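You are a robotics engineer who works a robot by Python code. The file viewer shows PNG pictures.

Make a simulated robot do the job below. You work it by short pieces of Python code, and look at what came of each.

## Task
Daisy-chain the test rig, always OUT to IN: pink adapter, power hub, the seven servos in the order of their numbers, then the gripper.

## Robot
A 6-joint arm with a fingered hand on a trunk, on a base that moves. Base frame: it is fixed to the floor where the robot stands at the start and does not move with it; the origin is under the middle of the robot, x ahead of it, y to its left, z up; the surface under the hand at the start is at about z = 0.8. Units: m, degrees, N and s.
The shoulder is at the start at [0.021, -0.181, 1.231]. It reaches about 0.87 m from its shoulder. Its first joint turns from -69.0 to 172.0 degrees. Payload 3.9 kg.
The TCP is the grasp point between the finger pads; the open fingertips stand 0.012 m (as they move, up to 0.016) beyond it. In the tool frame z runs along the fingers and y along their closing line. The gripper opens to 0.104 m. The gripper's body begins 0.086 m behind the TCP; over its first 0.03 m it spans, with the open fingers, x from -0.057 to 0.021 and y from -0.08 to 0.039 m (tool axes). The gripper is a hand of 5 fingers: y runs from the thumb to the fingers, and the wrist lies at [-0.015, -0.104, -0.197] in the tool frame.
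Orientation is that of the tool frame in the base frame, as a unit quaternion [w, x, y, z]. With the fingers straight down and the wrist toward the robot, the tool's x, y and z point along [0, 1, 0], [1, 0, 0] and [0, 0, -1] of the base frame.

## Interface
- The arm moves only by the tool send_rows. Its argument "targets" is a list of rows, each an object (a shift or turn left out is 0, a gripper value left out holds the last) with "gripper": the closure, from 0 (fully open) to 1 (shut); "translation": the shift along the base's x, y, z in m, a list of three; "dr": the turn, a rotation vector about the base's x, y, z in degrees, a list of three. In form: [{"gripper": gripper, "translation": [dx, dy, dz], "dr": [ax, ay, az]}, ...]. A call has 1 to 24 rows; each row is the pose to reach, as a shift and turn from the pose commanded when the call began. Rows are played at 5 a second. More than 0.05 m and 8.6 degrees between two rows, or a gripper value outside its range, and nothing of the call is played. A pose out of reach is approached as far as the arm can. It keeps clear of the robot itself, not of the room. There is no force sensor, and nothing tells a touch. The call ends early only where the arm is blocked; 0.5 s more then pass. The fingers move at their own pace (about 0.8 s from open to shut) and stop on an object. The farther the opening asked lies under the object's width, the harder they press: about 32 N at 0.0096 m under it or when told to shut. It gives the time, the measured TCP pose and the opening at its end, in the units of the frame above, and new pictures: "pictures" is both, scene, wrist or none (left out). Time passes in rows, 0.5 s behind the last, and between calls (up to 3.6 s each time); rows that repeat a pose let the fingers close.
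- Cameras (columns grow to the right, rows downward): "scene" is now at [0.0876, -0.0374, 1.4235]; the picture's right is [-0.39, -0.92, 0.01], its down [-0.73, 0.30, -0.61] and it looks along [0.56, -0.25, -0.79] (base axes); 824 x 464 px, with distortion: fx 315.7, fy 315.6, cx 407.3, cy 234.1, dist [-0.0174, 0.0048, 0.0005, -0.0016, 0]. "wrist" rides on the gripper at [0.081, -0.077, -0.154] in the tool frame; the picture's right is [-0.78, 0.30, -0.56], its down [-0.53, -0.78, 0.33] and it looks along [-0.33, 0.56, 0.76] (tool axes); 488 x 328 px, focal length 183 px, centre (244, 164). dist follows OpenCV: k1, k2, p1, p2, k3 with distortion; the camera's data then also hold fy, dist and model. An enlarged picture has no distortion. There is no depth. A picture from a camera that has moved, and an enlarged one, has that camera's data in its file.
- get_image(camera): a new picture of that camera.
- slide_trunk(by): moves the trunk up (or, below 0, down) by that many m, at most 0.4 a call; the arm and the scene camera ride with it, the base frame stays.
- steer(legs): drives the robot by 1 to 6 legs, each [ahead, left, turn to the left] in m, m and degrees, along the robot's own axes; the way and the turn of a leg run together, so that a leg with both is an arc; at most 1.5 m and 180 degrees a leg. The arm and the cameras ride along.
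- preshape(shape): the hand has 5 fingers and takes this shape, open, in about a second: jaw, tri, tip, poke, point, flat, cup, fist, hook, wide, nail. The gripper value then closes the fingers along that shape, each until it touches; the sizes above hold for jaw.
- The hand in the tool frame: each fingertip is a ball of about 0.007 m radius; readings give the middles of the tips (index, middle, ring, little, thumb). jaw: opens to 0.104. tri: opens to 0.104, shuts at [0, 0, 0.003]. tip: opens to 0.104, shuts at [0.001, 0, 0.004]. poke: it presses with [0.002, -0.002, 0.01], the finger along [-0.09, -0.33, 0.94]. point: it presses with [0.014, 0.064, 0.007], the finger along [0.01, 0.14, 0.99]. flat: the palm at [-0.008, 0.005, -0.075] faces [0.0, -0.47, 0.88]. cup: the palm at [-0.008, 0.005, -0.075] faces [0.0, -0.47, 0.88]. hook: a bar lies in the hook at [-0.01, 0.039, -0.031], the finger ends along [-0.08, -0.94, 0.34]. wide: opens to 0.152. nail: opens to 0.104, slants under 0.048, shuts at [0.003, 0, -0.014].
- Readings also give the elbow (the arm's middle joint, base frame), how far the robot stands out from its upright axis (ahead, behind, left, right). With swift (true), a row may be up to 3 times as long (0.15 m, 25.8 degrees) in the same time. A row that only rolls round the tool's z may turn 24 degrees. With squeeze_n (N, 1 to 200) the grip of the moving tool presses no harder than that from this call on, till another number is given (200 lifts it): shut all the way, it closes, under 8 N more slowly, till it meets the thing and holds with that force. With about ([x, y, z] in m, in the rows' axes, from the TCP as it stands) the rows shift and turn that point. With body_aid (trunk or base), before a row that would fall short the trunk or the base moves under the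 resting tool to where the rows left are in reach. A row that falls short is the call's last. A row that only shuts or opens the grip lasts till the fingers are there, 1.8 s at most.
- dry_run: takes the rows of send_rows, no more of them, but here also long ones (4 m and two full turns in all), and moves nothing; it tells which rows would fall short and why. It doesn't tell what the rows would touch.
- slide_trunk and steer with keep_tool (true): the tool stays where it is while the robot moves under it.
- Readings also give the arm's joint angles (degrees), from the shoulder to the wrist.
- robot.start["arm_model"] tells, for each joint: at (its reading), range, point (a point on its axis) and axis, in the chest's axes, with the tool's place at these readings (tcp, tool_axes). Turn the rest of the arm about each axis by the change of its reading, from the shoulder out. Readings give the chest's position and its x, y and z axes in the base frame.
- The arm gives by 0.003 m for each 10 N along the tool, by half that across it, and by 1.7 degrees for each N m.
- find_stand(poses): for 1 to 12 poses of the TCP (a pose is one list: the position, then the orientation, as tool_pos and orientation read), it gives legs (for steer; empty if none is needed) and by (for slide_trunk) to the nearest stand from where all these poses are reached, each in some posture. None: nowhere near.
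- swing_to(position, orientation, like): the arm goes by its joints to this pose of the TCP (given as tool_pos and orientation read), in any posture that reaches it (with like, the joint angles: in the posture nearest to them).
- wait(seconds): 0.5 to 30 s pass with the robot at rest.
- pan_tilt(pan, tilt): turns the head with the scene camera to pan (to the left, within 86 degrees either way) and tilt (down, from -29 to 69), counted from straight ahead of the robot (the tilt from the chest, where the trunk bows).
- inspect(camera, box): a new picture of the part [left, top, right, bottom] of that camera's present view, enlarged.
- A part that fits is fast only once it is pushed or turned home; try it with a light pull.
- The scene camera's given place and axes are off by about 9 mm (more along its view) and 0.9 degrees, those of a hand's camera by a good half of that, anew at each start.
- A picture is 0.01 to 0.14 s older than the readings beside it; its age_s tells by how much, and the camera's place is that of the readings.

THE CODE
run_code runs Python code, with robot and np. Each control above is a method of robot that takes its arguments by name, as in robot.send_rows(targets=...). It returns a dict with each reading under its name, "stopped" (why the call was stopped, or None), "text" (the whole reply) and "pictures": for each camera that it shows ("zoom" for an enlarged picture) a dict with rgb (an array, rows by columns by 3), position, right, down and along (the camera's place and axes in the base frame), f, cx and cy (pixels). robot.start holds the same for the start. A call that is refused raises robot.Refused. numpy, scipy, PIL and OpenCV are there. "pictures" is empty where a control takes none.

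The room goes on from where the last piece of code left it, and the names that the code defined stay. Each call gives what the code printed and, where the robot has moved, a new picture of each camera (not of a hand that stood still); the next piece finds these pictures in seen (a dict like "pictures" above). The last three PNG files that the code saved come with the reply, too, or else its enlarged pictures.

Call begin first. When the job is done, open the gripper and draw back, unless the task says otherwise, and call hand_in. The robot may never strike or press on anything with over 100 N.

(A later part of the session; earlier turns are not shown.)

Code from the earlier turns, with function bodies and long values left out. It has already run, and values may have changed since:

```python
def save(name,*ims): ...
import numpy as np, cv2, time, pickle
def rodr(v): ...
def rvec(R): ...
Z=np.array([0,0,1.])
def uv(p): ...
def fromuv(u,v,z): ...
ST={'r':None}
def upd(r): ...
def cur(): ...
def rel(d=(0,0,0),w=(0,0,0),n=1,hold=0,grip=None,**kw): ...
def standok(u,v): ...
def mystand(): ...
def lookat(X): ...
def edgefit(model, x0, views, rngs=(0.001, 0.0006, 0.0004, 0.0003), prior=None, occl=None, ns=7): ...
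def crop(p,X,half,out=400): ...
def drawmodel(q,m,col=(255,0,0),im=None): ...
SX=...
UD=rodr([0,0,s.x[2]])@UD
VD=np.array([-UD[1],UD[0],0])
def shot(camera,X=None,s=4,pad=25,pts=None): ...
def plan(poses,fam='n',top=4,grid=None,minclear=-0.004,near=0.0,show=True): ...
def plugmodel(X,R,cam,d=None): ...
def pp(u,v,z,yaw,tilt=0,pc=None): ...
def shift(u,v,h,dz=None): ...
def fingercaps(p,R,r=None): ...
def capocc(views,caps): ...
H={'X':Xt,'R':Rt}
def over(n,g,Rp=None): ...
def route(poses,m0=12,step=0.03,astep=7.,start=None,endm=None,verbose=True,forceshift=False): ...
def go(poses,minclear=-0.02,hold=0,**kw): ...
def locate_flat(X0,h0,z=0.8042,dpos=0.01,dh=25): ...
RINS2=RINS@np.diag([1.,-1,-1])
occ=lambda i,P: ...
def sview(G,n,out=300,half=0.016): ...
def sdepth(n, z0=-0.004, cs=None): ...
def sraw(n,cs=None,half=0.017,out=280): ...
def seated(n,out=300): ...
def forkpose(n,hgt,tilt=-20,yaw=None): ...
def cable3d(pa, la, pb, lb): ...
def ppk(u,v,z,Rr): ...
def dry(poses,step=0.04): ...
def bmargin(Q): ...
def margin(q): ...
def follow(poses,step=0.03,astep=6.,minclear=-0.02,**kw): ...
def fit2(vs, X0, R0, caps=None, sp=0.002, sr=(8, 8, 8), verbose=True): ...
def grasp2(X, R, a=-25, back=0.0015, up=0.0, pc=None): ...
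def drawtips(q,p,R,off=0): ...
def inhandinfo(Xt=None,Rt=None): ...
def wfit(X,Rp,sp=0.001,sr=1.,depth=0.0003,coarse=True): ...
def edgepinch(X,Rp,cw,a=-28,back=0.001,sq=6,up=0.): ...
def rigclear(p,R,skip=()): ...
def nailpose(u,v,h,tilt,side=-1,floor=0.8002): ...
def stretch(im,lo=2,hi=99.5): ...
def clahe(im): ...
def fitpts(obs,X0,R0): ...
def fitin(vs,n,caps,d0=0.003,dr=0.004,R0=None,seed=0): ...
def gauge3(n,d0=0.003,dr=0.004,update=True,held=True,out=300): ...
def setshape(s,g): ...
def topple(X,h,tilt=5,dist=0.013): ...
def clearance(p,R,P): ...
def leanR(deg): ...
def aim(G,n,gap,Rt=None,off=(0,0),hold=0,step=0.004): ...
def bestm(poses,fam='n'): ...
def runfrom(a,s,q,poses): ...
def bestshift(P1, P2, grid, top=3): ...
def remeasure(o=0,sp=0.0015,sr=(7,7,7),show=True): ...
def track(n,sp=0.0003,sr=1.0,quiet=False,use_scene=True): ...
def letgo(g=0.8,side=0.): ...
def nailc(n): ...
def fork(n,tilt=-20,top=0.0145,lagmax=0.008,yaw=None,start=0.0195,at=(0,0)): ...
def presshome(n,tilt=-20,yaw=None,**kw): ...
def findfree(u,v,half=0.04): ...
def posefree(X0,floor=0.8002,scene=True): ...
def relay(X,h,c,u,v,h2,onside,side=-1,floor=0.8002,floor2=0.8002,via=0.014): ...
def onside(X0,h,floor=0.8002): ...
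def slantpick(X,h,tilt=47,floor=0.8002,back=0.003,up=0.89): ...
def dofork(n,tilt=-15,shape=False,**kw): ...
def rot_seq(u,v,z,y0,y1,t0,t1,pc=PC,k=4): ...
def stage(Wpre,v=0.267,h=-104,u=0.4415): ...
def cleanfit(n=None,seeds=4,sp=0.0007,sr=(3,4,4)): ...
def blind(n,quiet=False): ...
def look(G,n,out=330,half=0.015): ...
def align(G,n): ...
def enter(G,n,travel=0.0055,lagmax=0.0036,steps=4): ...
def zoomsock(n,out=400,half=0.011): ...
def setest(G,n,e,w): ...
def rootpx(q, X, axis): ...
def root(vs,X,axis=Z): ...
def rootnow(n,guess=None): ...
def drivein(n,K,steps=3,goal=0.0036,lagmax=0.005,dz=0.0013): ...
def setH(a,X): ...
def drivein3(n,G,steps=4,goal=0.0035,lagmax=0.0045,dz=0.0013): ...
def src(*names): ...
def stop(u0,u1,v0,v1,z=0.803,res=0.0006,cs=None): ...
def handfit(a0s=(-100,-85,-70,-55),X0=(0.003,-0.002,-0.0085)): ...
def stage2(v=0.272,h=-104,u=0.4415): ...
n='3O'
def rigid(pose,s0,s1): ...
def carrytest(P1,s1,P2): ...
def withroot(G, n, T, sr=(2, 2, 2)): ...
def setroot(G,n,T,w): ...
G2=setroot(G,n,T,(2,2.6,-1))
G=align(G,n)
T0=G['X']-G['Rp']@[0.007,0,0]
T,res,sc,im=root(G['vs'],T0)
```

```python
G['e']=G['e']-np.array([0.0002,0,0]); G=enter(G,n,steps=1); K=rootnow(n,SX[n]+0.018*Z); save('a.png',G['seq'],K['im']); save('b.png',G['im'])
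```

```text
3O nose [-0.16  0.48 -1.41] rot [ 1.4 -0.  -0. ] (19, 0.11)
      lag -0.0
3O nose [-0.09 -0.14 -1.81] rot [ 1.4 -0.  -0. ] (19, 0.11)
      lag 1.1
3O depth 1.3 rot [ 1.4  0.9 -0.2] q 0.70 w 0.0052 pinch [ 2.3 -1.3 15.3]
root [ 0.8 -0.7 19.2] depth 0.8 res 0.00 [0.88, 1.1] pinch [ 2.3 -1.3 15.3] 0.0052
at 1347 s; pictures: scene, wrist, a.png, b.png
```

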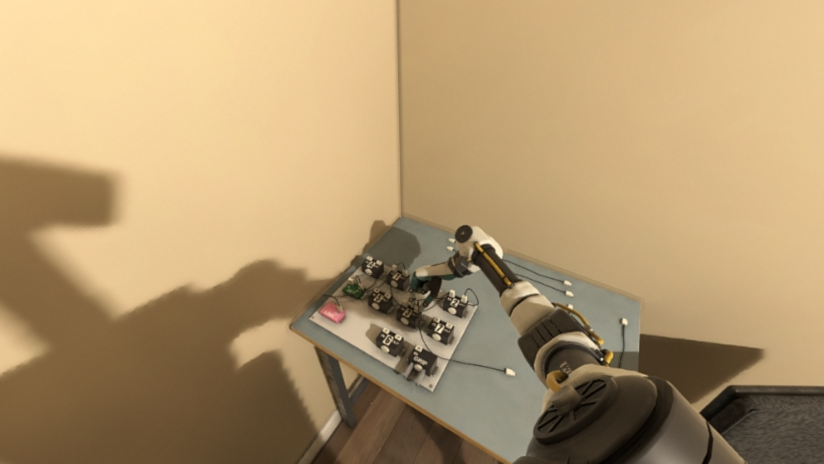

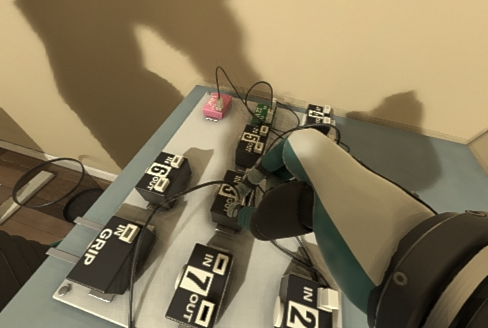

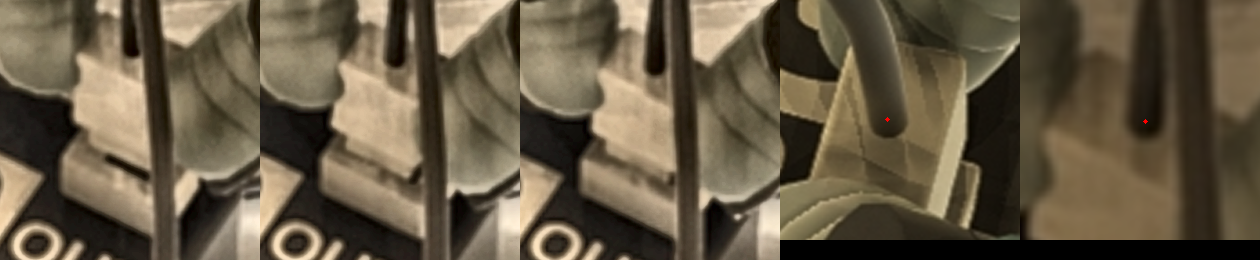

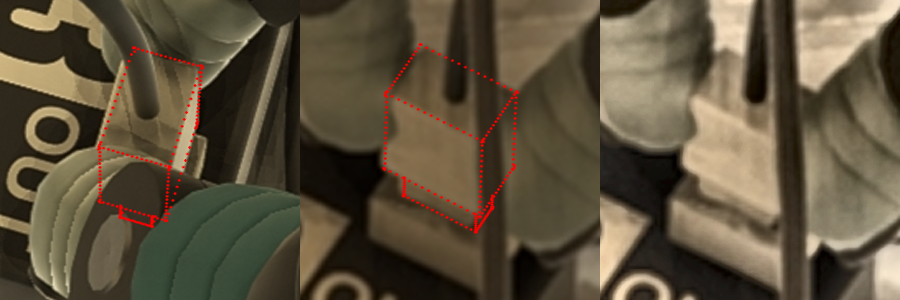

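```python
rel(grip=1.0,hold=1,squeeze_n=11); K=rootnow(n,K['T']); K=drivein(n,K); save('a.png',K['seq'],K['im'])
```

```text
root [ 0.7 -0.6 19. ] depth 1.0 res 0.04 [0.84, 1.19] pinch [ 2.3 -1.4 15. ] 0.0067
root [ 0.6 -0.6 19. ] depth 0.9 res 0.02 [0.9, 1.09] pinch [ 3.1 -1.  14.9] 0.0067
     lag 2.2
root [ 0.8 -0.4 18.8] depth 1.1 res 0.08 [0.89, 1.17] pinch [ 2.9 -0.6 14.4] 0.0068
     lag 3.0
root [ 0.9  0.1 19.3] depth 0.6 res 0.01 [0.91, 1.15] pinch [ 2.6 -0.2 14. ] 0.0068
     lag 3.9
at 1350 s; pictures: scene, wrist, a.png
```

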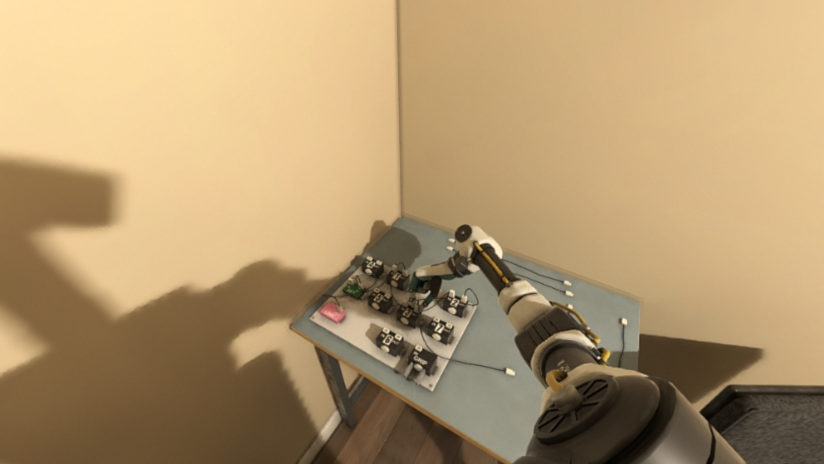

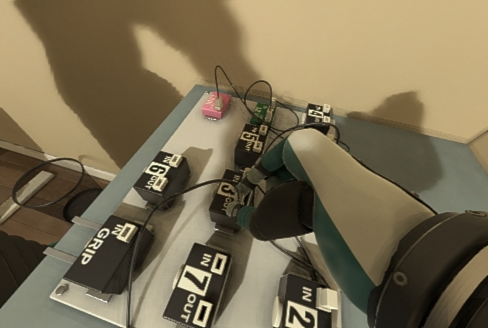

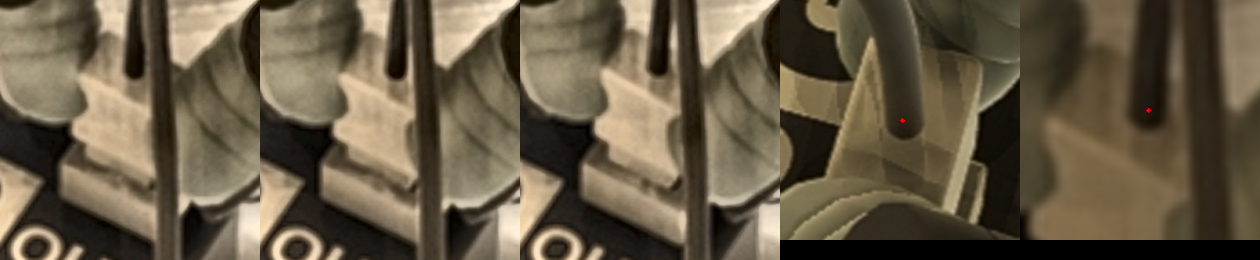

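```python
ims=[]
for k in range(3):
    z0=K['pc'][2]; d=np.clip(-1.2*K['e'],-0.0011,0.0011); rel(d[0]*UD+d[1]*VD,n=1); K=rootnow(n,K['T']*0.5+0.5*(SX[n]+(K['e'][2]-0.0005)*Z)); H['lag']-=z0-K['pc'][2]; print(H['lag'])
    ims.append(clahe(crop(K['vs'][1],SX[n]+0.006*Z,0.016,300)['rgb']))
    if K['e'][0]<0.0002: break
save('a.png',*ims,K['im'])
```

```text
root [-0. -0. 19.] depth 1.0 res 0.16 [1.01, 0.65] pinch [ 1.8 -0.2 13.9] 0.0067
0.00379350339368531
at 1351 s; pictures: scene, wrist, a.png
```

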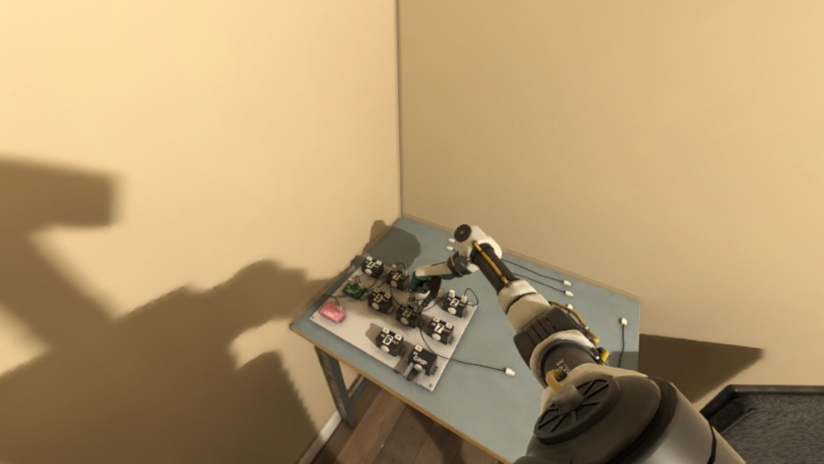

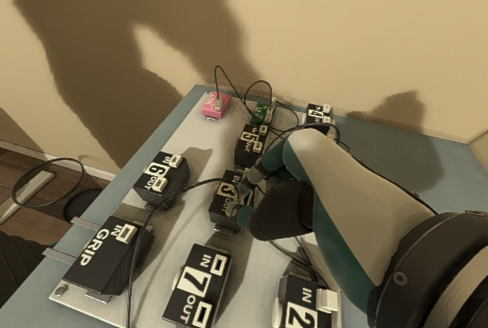

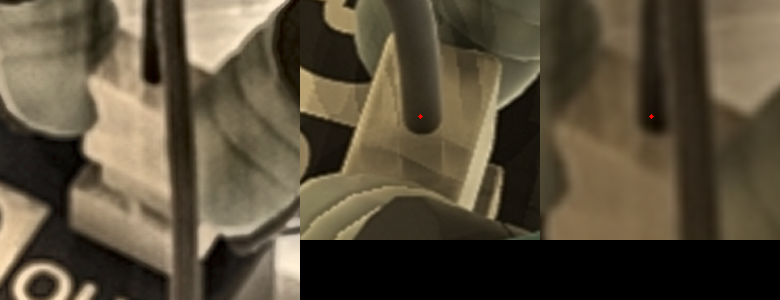

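```python
G=gauge3(n,d0=0.001,dr=0.002,update=False,out=450); 
p,R=K['p'],K['R']; Hs=dict(H); G0=dict(G); G2=setroot(G0,n,K['T'],(0,0,0)); H.update(Hs); save('a.png',G['im']); save('b.png',G2['im'])
```

```text
3O depth 0.8 rot [-0.1  1.9 -0.1] q 0.60 w 0.0067 pinch [ 1.8 -0.2 13.9]
nose [-0.03 -0.02 -1.  ]
at 1351 s; pictures: a.png, b.png
```

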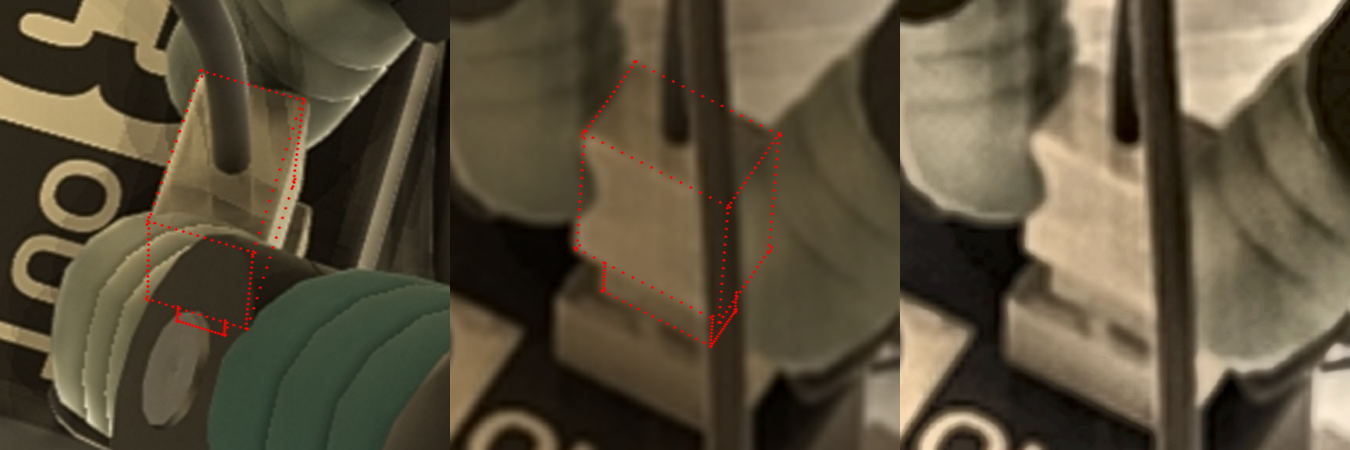

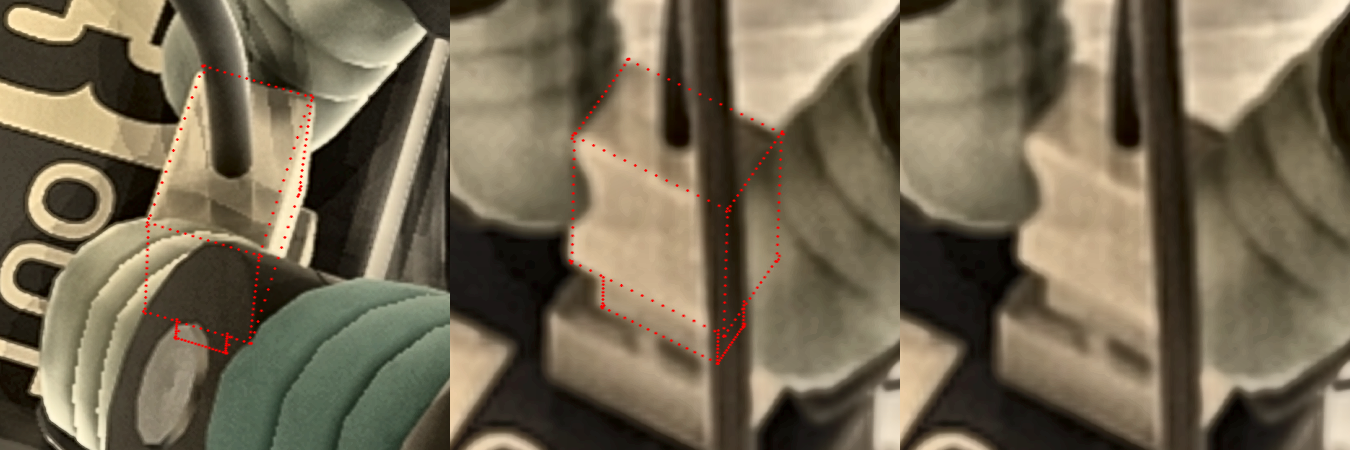

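```python
def twistin(n,K,dz=0.001,a=2.0):
    ax=SX[n]-K['p']; d=np.clip(-0.65*K['e'],-0.001,0.001); d=d[0]*UD+d[1]*VD; z0=K['pc'][2]
    upd(robot.send_rows(targets=[{'translation':(d-k*dz*Z).tolist(),'dr':[0,0,w]} for k,w in ((0.3,a),(0.6,-a),(1,-a*0.3),(1,0))],about=ax.tolist()))
    K=rootnow(n,K['T']*0.5+0.5*(SX[n]+(K['e'][2]-0.001)*Z)); H['lag']+=dz-(z0-K['pc'][2]); print('     lag %.1f'%(H['lag']*1000)); K['pic']=clahe(crop(K['vs'][1],SX[n]+0.006*Z,0.016,300)['rgb']); return K
ims=[]
for k in range(2):
    K=twistin(n,K,0.001,2.5); ims.append(K['pic'])
    if K['d']>0.0033 or H['lag']>0.0058: break
save('a.png',*ims,K['im'])
```

```text
root [ 0.5  0.2 15.3] depth 4.7 res 1.98 [1.02, 0.41] pinch [ 1.6  0.5 12.5] 0.0063
     lag 3.4
at 1352 s; pictures: scene, wrist, a.png
```

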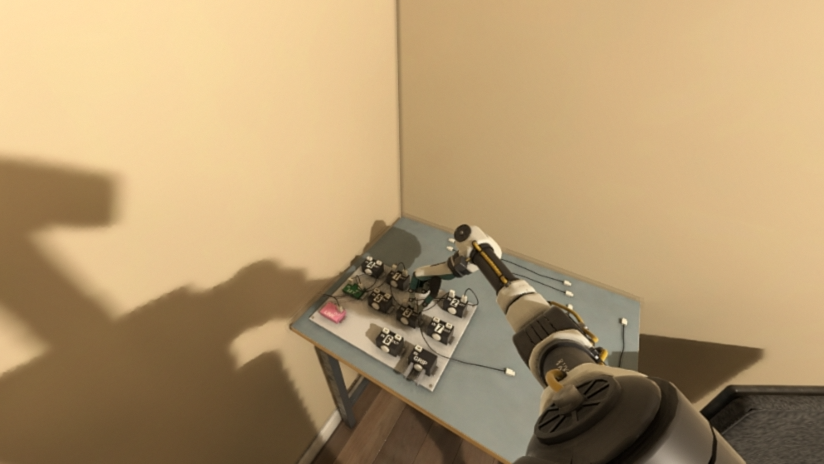

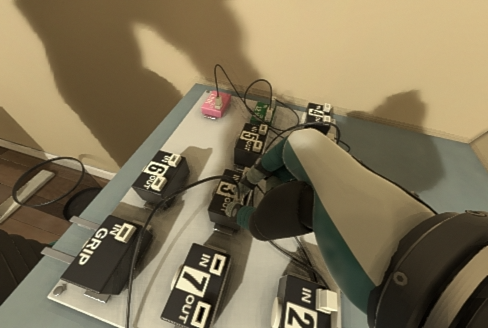

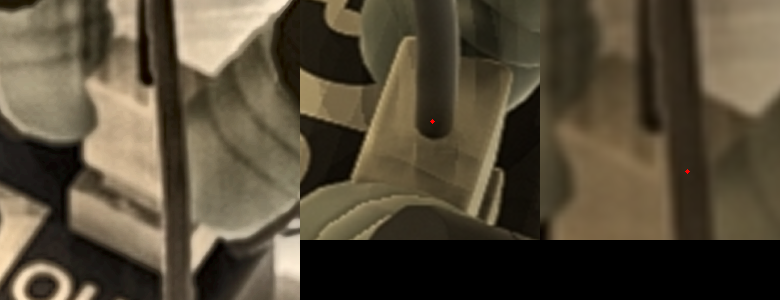

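```python
G=gauge3(n,d0=0.002,dr=0.002,update=False,out=450); save('a.png',G['im'])
```

```text
3O depth 2.2 rot [-2.5  0.6 -0.1] q 0.65 w 0.0063 pinch [ 1.6  0.5 12.5]
at 1352 s; pictures: a.png
```

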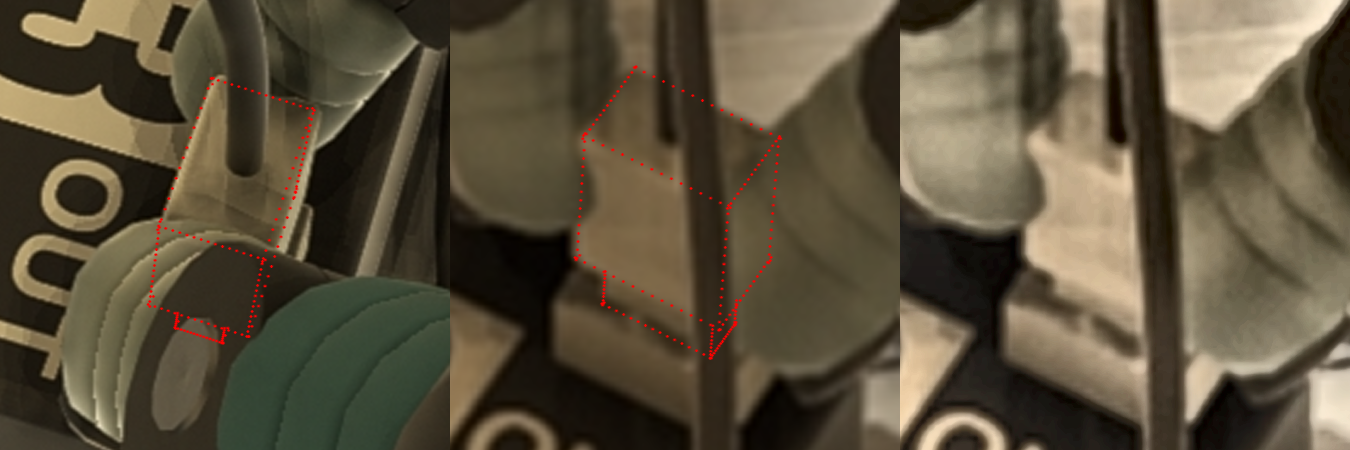

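```python
def pcz(G,n): f=np.array(ST['r']['fingertips']); return uv(G['p']+G['R']@(f[0]+f[4])/2-SX[n])[2]
def twistin3(n,G,dz=0.001,a=2.0,gain=0.8):
    top=uv(G['X']-G['Rp']@[0.007,0,0]-SX[n]); d=np.clip(-gain*top,-0.001,0.001); d=d[0]*UD+d[1]*VD; z0=pcz(G,n); ax=SX[n]-G['p']
    upd(robot.send_rows(targets=[{'translation':(d-k*dz*Z).tolist(),'dr':[0,0,w]} for k,w in ((0.3,a),(0.6,-a),(1,-a*0.3),(1,0))],about=ax.tolist()))
    G=gauge3(n,d0=G['d']+0.0008,dr=0.002,update=False); H['lag']+=dz-(z0-pcz(G,n)); print('     lag %.1f'%(H['lag']*1000)); G['pic']=clahe(sview(G,n,300)); return G
ims=[]
for k in range(2):
    G=twistin3(n,G,0.001,2.0); ims.append(G['pic'])
    if G['d']>0.0035 or H['lag']>0.0058: break
save('a.png',*ims); save('b.png',G['im'])
```

```text
3O depth 2.8 rot [ 1.5 -0.1 -0.5] q 0.59 w 0.0062 pinch [ 1.7 -0.4 11.6]
     lag 3.5
3O depth 3.1 rot [-2.5  1.9 -0.1] q 0.63 w 0.0062 pinch [ 1.9  0.5 11.1]
     lag 4.0
at 1354 s; pictures: scene, wrist, a.png, b.png
```

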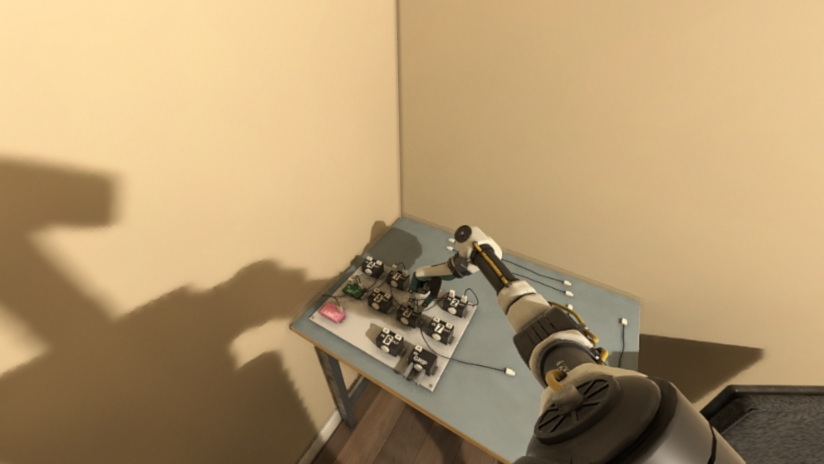

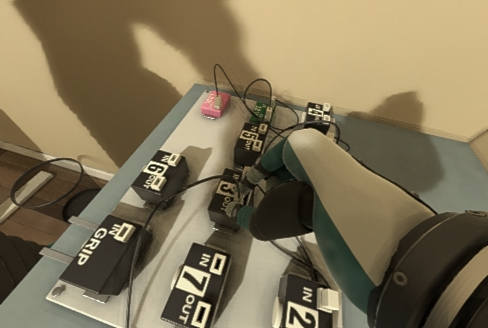

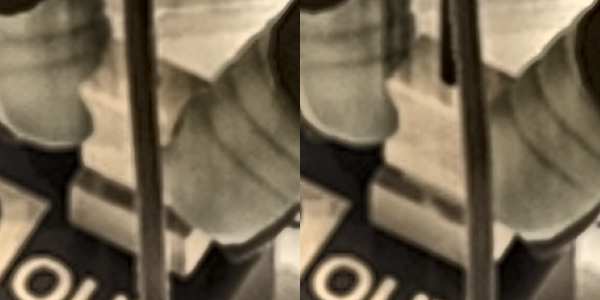

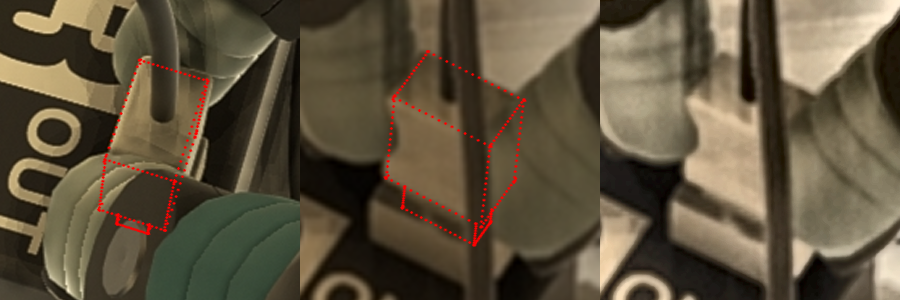

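```python
G=twistin3(n,G,0.001,2.0,gain=0.55); save('b.png',G['im'])
```

```text
3O depth 5.4 rot [-1.6 -0.8 -0.2] q 0.57 w 0.0061 pinch [1.4 0.2 8.8]
     lag 2.7
at 1355 s; pictures: scene, wrist, b.png
```

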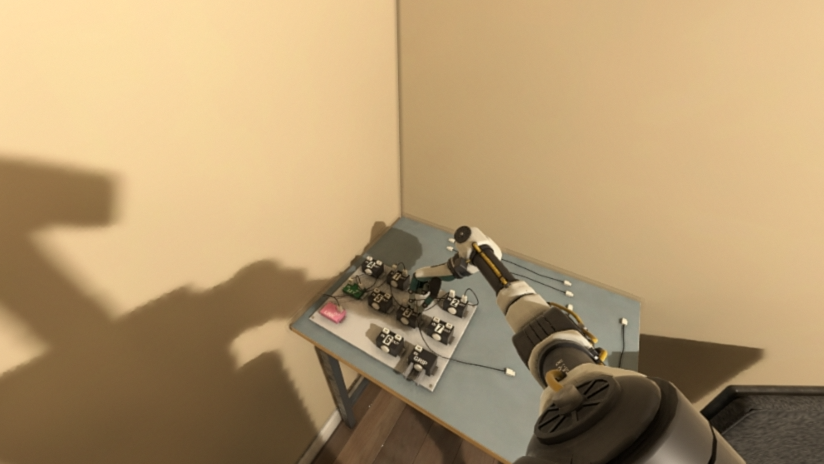

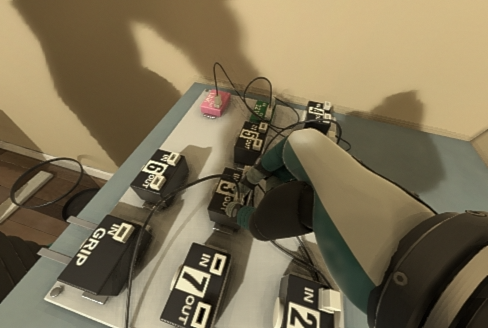

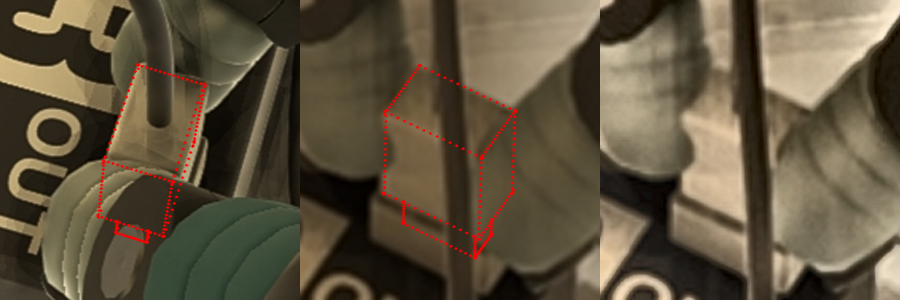

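```python
letgo(0.83,0.001); im=dofork(n,shape=True,start=0.017); save('a.png',im); K=rootnow(n,SX[n]+0.014*Z)
```

```text
route [('move', 0, 4, 44)] end q [11, 37, 0, 80, 67, -67, -29] (0.018, 'index-3I')
fork [-0.4  0.2 16.7] 0.0032
    [-0.7 -0.8 15.2] lag 0.5 0.0029
    [ 0.7 -0.2 14.8] lag 2.1 0.0019
    [ 1.   0.1 14.3] lag 3.6 0.0027
    [ 0.9  0.  14.6] lag 5.9 0.0044
    [ 0.5  0.7 14.4] lag 7.7 0.0047
    [ 0.4  1.  13.9] lag 9.2 0.0049
3O depth 5.4 rot [-3.2 -1.4  3.9] q 0.63 w 0.0219 pinch [-0.7 21.2 52.9]
root [0.3 0.9 9.9] depth 10.0 res 2.06 [1.07, 0.58] pinch [-0.7 21.2 52.9] 0.0219
at 1376 s; pictures: scene, wrist, a.png
```

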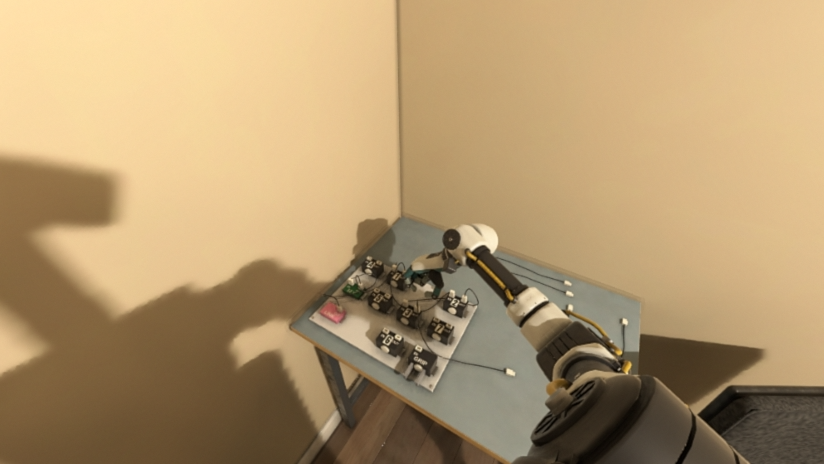

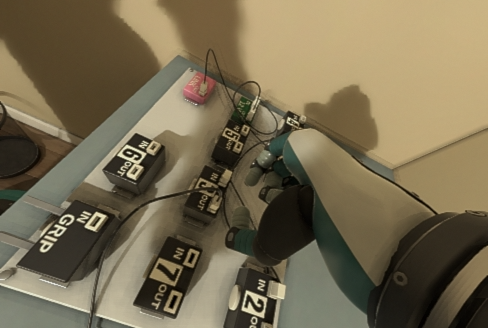

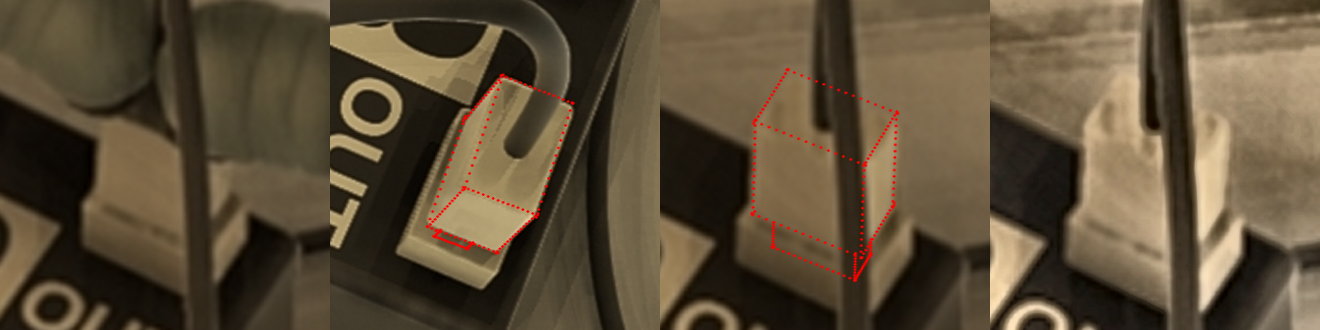

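```python
a=stop(-0.2,0.3,0.24,0.6,res=0.0006); save('a.png',a)
p,R=cur(); go([(p+0.05*Z,R),pp(0.13,0.43,0.92,140,10)],m0=14,hold=2)
X0,im=findfree(0.14,0.39,0.06); print(uv(X0) if X0 is not None else None); save('b.png',im)
```

```text
route [('move', 0, 3, 21), ('shift', (0.16, -0.16, 30.0, 0.1)), ('move', 3, 11, 33)] end q [3, 29, 0, 104, 31, -67, -16] (0.087, 'thumb-3O')
stand (0.161, -0.166, 29.5) 0.097 tool moved mm [ 2.3 -6.6  0.5] J [54.1, 9.0, 0.0, 41.6, 40.5, -81.7, -49.2]
[0.151  0.4152 0.805 ]
at 1385 s; pictures: scene, wrist, a.png, b.png
```

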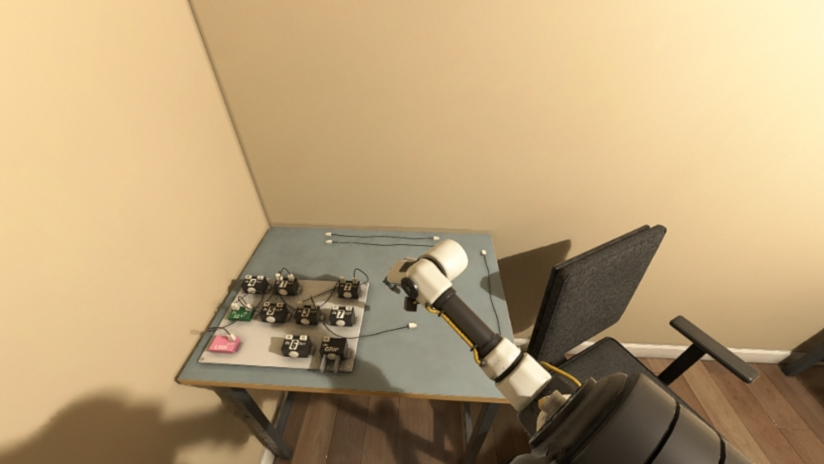

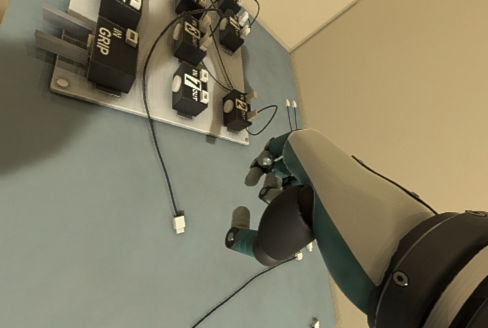

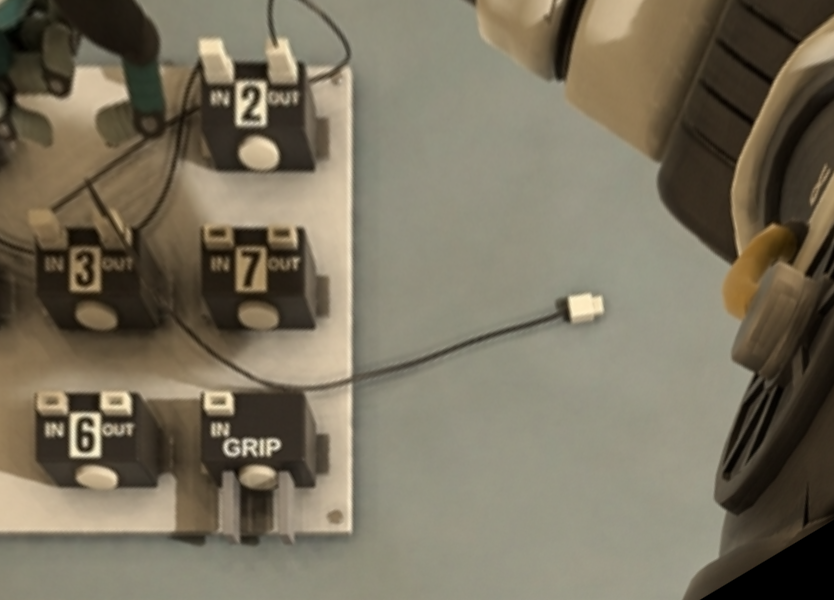

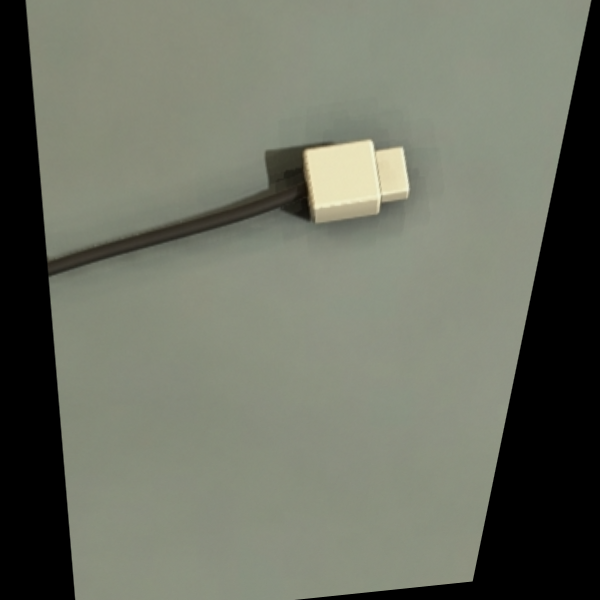

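```python
X,h,im,c=locate_flat(fromuv(0.149,0.415,0.804),-94); save('a.png',im)
for hh in (h,-80,-70,-60,-45): print(hh,rigclear(*nailpose(*uv(X)[:2],hh,47)))
print(rigclear(*nailpose(*uv(X)[:2],h,40)))
```

```text
plug [148.4 414.5 804.2] heading -92.2 {'n': 96, 'vis': 101, 'inl': 76, 'med': 0.24}
-92.20697586381027 (-0.0238, 'cam-g')
-80 (0.0068, 'cam-g')
-70 (0.0139, 'thumb-table')
-60 (0.0139, 'thumb-table')
-45 (0.0139, 'thumb-table')
(-0.0046, 'cam-g')
at 1385 s; pictures: a.png
```

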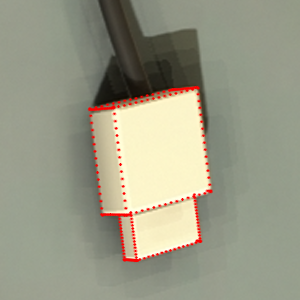

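```python
im=relay(X,h,c,0.148,0.42,-55,False); save('a.png',im)
X,h,im2,c=locate_flat(fromuv(0.148,0.42,0.804),-55); save('b.png',im2)
```

```text
route [('move', 0, 8, 25)] end q [2, 21, 0, 87, 21, -52, -8] (0.024, 'thumb-table')
down: read-target [ 1.3  3.8 -0.1]
width [0.01, 0.0093] 0.0089 [0.0035, 0.0092, -0.0136] [0.0012, -0.0132, -0.0149]
plug [147.8 420.4 804.2] heading -53.7 {'n': 69, 'vis': 97, 'inl': 60, 'med': 0.27}
at 1398 s; pictures: scene, wrist, a.png, b.png
```

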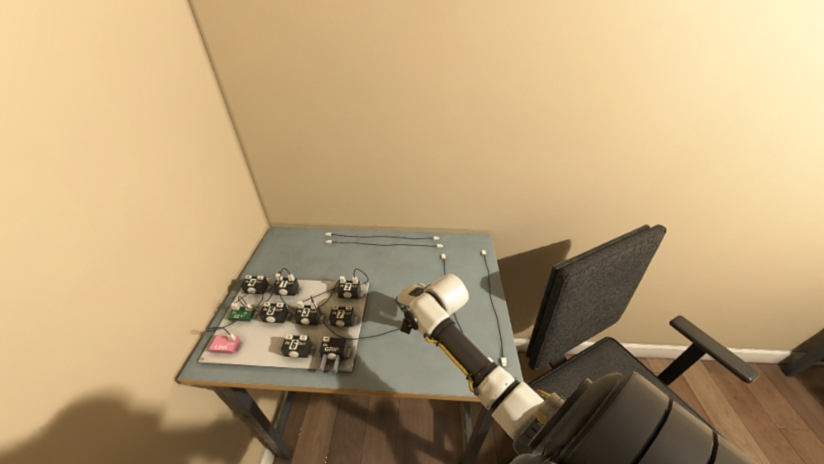

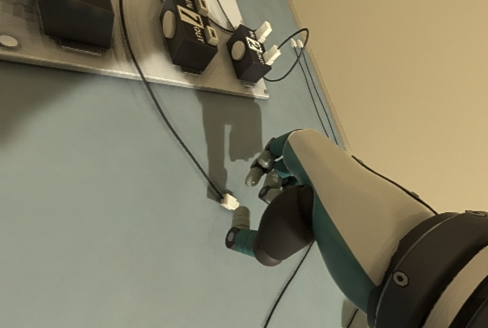

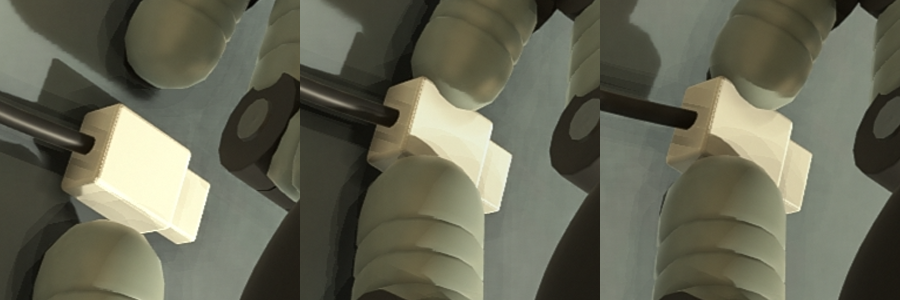

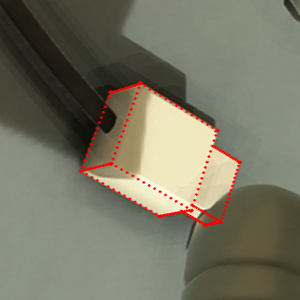

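```python
rel(0.02*Z,n=2)
im=slantpick(X,h); save('a.png',im); setH(-45,[0.0045,-0.001,-0.0078])
n='4I'
grid=[(u,v,hh,dz) for u in (0.0,0.04,0.08,0.12) for v in (-0.04,-0.07,-0.10) for hh in (45,52,58,65,72,80) for dz in (-0.12,-0.08,-0.03,0.02,0.07) if standok(u,v)]
out=plan([over(n,0.08,RINS2),over(n,0.0,RINS2),forkpose(n,0.01,-15)],grid=grid,top=6,minclear=-0.02)
```

```text
(0.0139, 'thumb-table')
route [('move', 0, 4, 19), ('shift', (0.16, -0.16, 50.0, 0.1)), ('move', 4, 8, 41)] end q [-20, 23, 0, 87, -42, -50, 33] (0.014, 'thumb-table')
stand (0.161, -0.152, 49.3) 0.098 tool moved mm [-1.2 -7.  -1.3] J [-41.5, 58.7, 0.0, 112.8, -3.6, -52.1, 56.6]
plug [147.5 419.9 804.2] heading -53.3 {'n': 79, 'vis': 90, 'inl': 62, 'med': 0.34}
down: read-target [ 1.   1.6 -1. ]
width [0.0099] 0.008 [0.0043, 0.0079, -0.0142] [0.003, -0.0158, -0.0146]
feasible 39
   (32, (0.04, -0.04, 72.0, -0.08), [[27, 71, 0, 68, 118, -82, -11], [27, 63, 0, 60, 112, -82, -19], [-9, 91, 0, 92, 115, -40, -14]], (0.027, 'index-lwall'))
   (29, (0.04, -0.04, 72.0, -0.03), [[28, 64, 0, 61, 110, -84, -16], [32, 55, 0, 48, 102, -86, -27], [4, 68, 0, 87, 91, -55, -12]], (0.027, 'index-lwall'))
   (27, (0.0, -0.04, 65.0, -0.12), [[35, 69, 0, 75, 115, -88, -4], [30, 64, 0, 71, 112, -85, -12], [4, 86, 0, 99, 105, -51, -8]], (0.027, 'index-lwall'))
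   (27, (0.0, -0.04, 65.0, -0.08), [[33, 64, 0, 72, 110, -88, -8], [31, 57, 0, 65, 106, -87, -17], [10, 71, 0, 95, 91, -61, -8]], (0.027, 'index-lwall'))
   (26, (0.12, -0.04, 80.0, -0.08), [[38, 68, 0, 53, 108, -87, -13], [41, 61, 0, 42, 102, -87, -24], [3, 80, 0, 82, 102, -51, -10]], (0.027, 'index-lwall'))
   (26, (0.0, -0.04, 65.0, -0.03), [[32, 58, 0, 65, 104, -89, -14], [34, 50, 0, 53, 97, -89, -25], [12, 59, 0, 89, 82, -65, -13]], (0.027, 'index-lwall'))
at 1411 s; pictures: scene, wrist, a.png
```

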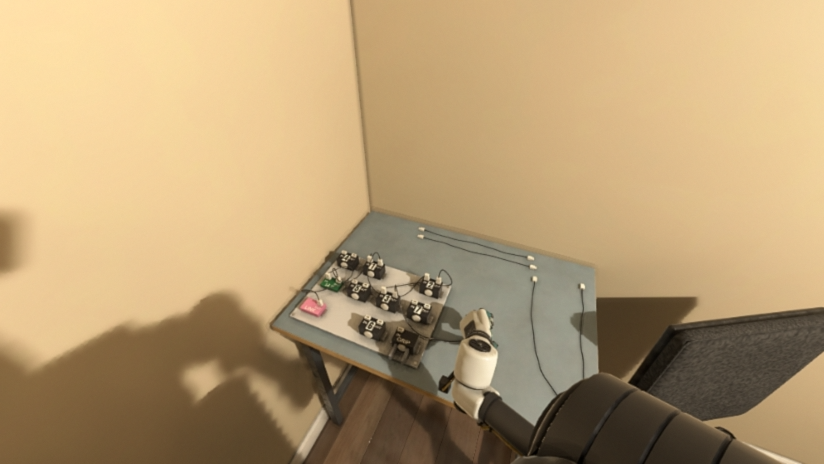

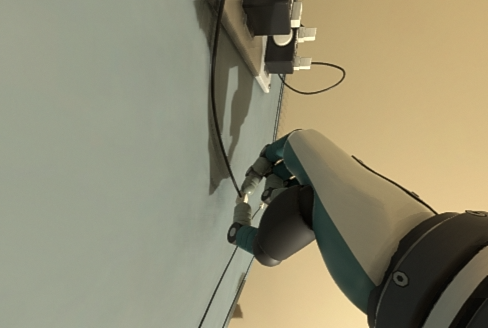

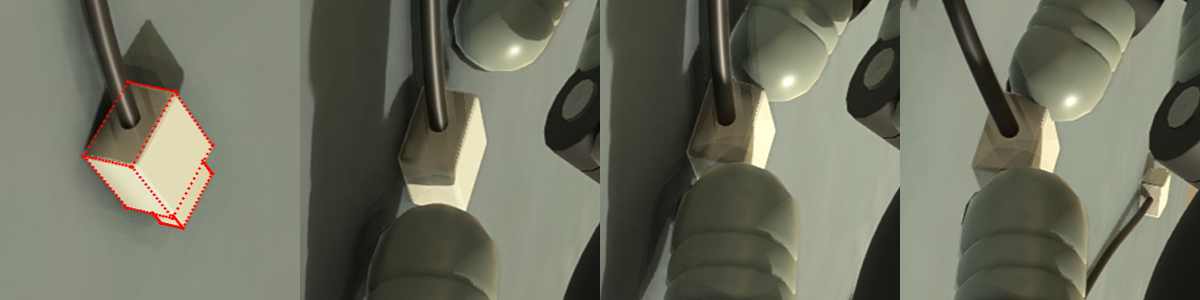

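```python
Ws=[pp(0.12,0.43,0.95,130,35),pp(0.02,0.44,1.09,135,30),pp(-0.12,0.46,1.15,145,25),pp(-0.26,0.48,1.10,158,10),pp(-0.325,0.49,1.0,169,-15)]
rt=route(Ws,m0=12,tail=[over(n,0.06,RINS2),over(n,0.0,RINS2)],endm=20)
rt2=route(Ws+[over(n,0.06,RINS2)],m0=12,tail=[over(n,0.0,RINS2)],endm=20)
```

```text
route [('move', 0, 24, 16), ('shift', (0.04, -0.04, 60.0, -0.08)), ('move', 24, 28, 16)] end q [52, 41, 0, 50, 84, -95, -20] (0.027, 'index-lwall')
route [('move', 0, 24, 16), ('shift', (0.04, -0.04, 60.0, -0.08)), ('move', 24, 33, 16)] end q [52, 41, 0, 50, 84, -95, -20] (0.027, 'index-lwall')
at 1411 s; pictures: none, as the robot has not moved
```

```python
follow(Ws[:3],step=0.04,astep=8,hold=1); print(ST['r']['grip_width'],ST['r']['joint angles'])
lookat(fromuv(-0.15,0.45,0.95))
grid=[(u,v,hh,dz) for u in (0.02,0.05,0.08) for v in (-0.045,-0.07) for hh in (60,65,70,75) for dz in (-0.08,-0.05,-0.02) if standok(u,v)]
for P1 in ([],[Ws[3]]):
    P2=([Ws[3]] if not P1 else [])+[Ws[4],over(n,0.06,RINS2),over(n,0.0,RINS2)]
    s=bestshift(P1,P2,grid)
z=shot('scene',pts=[fromuv(-0.36,0.3,0.8),fromuv(0.05,0.3,0.8),fromuv(-0.12,0.46,1.17)],s=2,pad=5); save('a.png',z['rgb'])
```

```text
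0.0074 [38.0, 19.3, 0.0, 101.0, 2.9, -98.1, -18.5]
first 99 (0.02, -0.04, 70.0, -0.08) shift -1 after -1 end 31 [27, 63, 0, 61, 112, -84, -19]
first 99 (0.02, -0.04, 70.0, -0.05) shift -1 after -1 end 29 [30, 58, 0, 54, 106, -86, -23]
first 99 (0.05, -0.04, 75.0, -0.08) shift -1 after -1 end 29 [24, 67, 0, 57, 116, -81, -21]
first 19 (0.08, -0.04, 65.0, -0.08) shift 8 after 14 end 15 [60, 42, 0, 35, 80, -95, -26]
first 19 (0.05, -0.04, 60.0, -0.08) shift 1 after 7 end 19 [58, 39, 0, 42, 80, -96, -24]
first 19 (0.02, -0.04, 60.0, -0.08) shift -1 after 8 end 20 [48, 44, 0, 53, 88, -95, -19]
at 1416 s; pictures: scene, wrist, a.png
```

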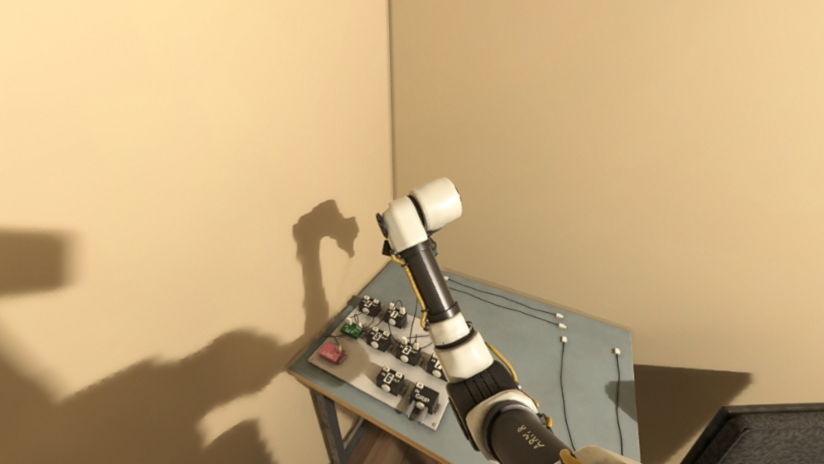

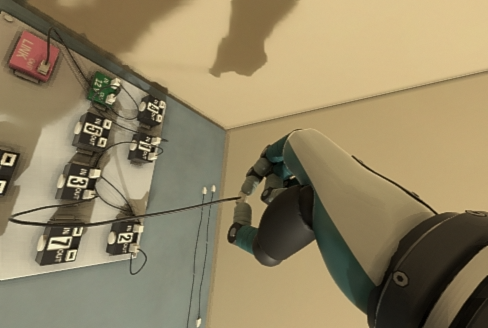

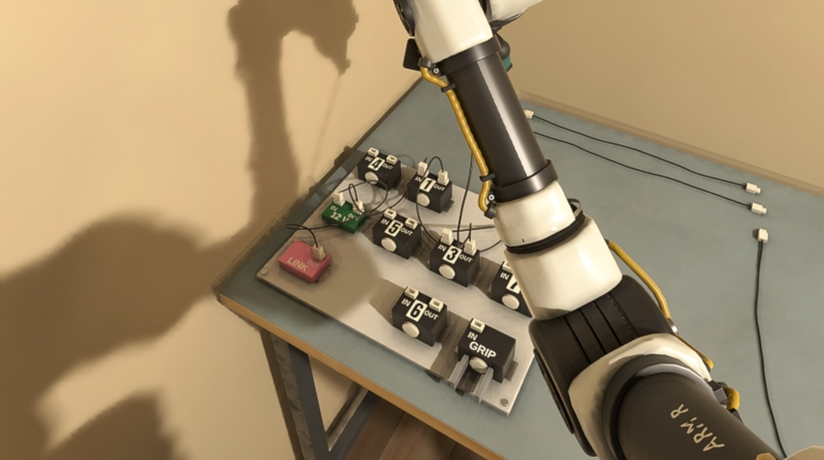

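```python
go(Ws[3:]+[over(n,0.08,RINS2)],m0=12,tail=[over(n,0.0,RINS2)],endm=15)
print(ST['r']['grip_width'],ST['r']['joint angles'],mystand())
s=bestshift([],[over(n,0.0,RINS2)],[(u,v,hh,dz) for u in (0.02,0.04,0.07) for v in (-0.042,) for hh in (66,70,74) for dz in (-0.08,-0.05)])
```

```text
route [('move', 0, 7, 28), ('shift', (0.04, -0.04, 60.0, -0.08)), ('move', 7, 16, 15)] end q [52, 41, 0, 50, 84, -95, -20] (0.027, 'index-lwall')
stand (0.044, -0.047, 60.5) -0.08 tool moved mm [-4.3 -2.5  0.6] J [40.3, 65.1, 0.0, 122.7, 68.7, -99.7, 18.9]
0.0063 [54.6, 45.3, 0.0, 59.5, 87.2, -100.0, -8.7] (0.044, -0.047, 60.5)
first 99 (0.02, -0.04, 70.0, -0.08) shift 15 after 32 end 32 [26, 63, 0, 62, 112, -83, -19]
first 99 (0.04, -0.04, 74.0, -0.08) shift 15 after 27 end 30 [22, 67, 0, 60, 117, -80, -21]
first 99 (0.02, -0.04, 74.0, -0.08) shift 16 after 21 end 28 [13, 72, 0, 63, 126, -76, -23]
at 1428 s; pictures: scene, wrist
```

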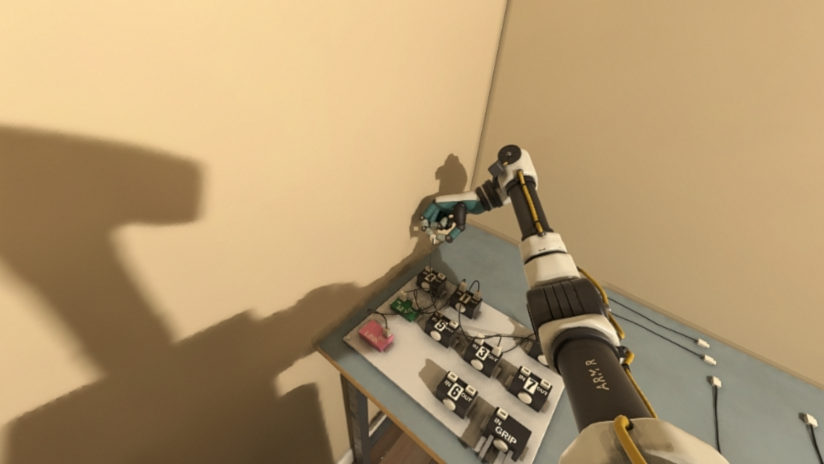

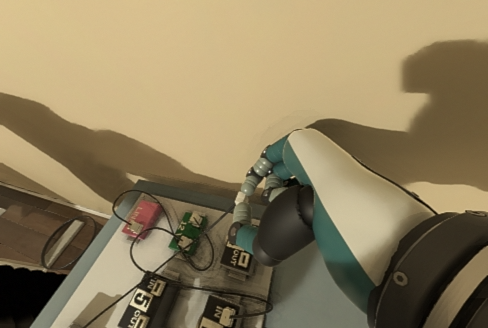

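```python
shift(0.035,-0.044,70,-0.08); lookat(SX[n]*0.6+0.4*fromuv(-0.18,0.42,0.84))
G=remeasure(); save('a.png',G['im']); print(uv(G['tip']-SX[n])*1000)
z=shot('scene',pts=[fromuv(-0.38,0.42,0.8),fromuv(-0.08,0.40,0.8),fromuv(-0.33,0.52,0.96)],s=4,pad=5); save('b.png',z['rgb'])
```

```text
stand (0.036, -0.042, 70.1) -0.08 tool moved mm [-1.1  4.2  0. ] J [31.0, 68.1, 0.0, 68.7, 113.0, -85.8, -8.8]
{'n': 103, 'vis': 114, 'inl': 69, 'med': 0.43}
in tool [ 2.5 -1.9 -5.4] a -48.9 yaw -1.1 roll -7.3 | tips in plug frame [-6.8  9.   4.3] [ -6.4 -12.4   8.3] w 0.0062
[-2.7265  0.3234 75.8473]
at 1431 s; pictures: scene, wrist, a.png, b.png
```

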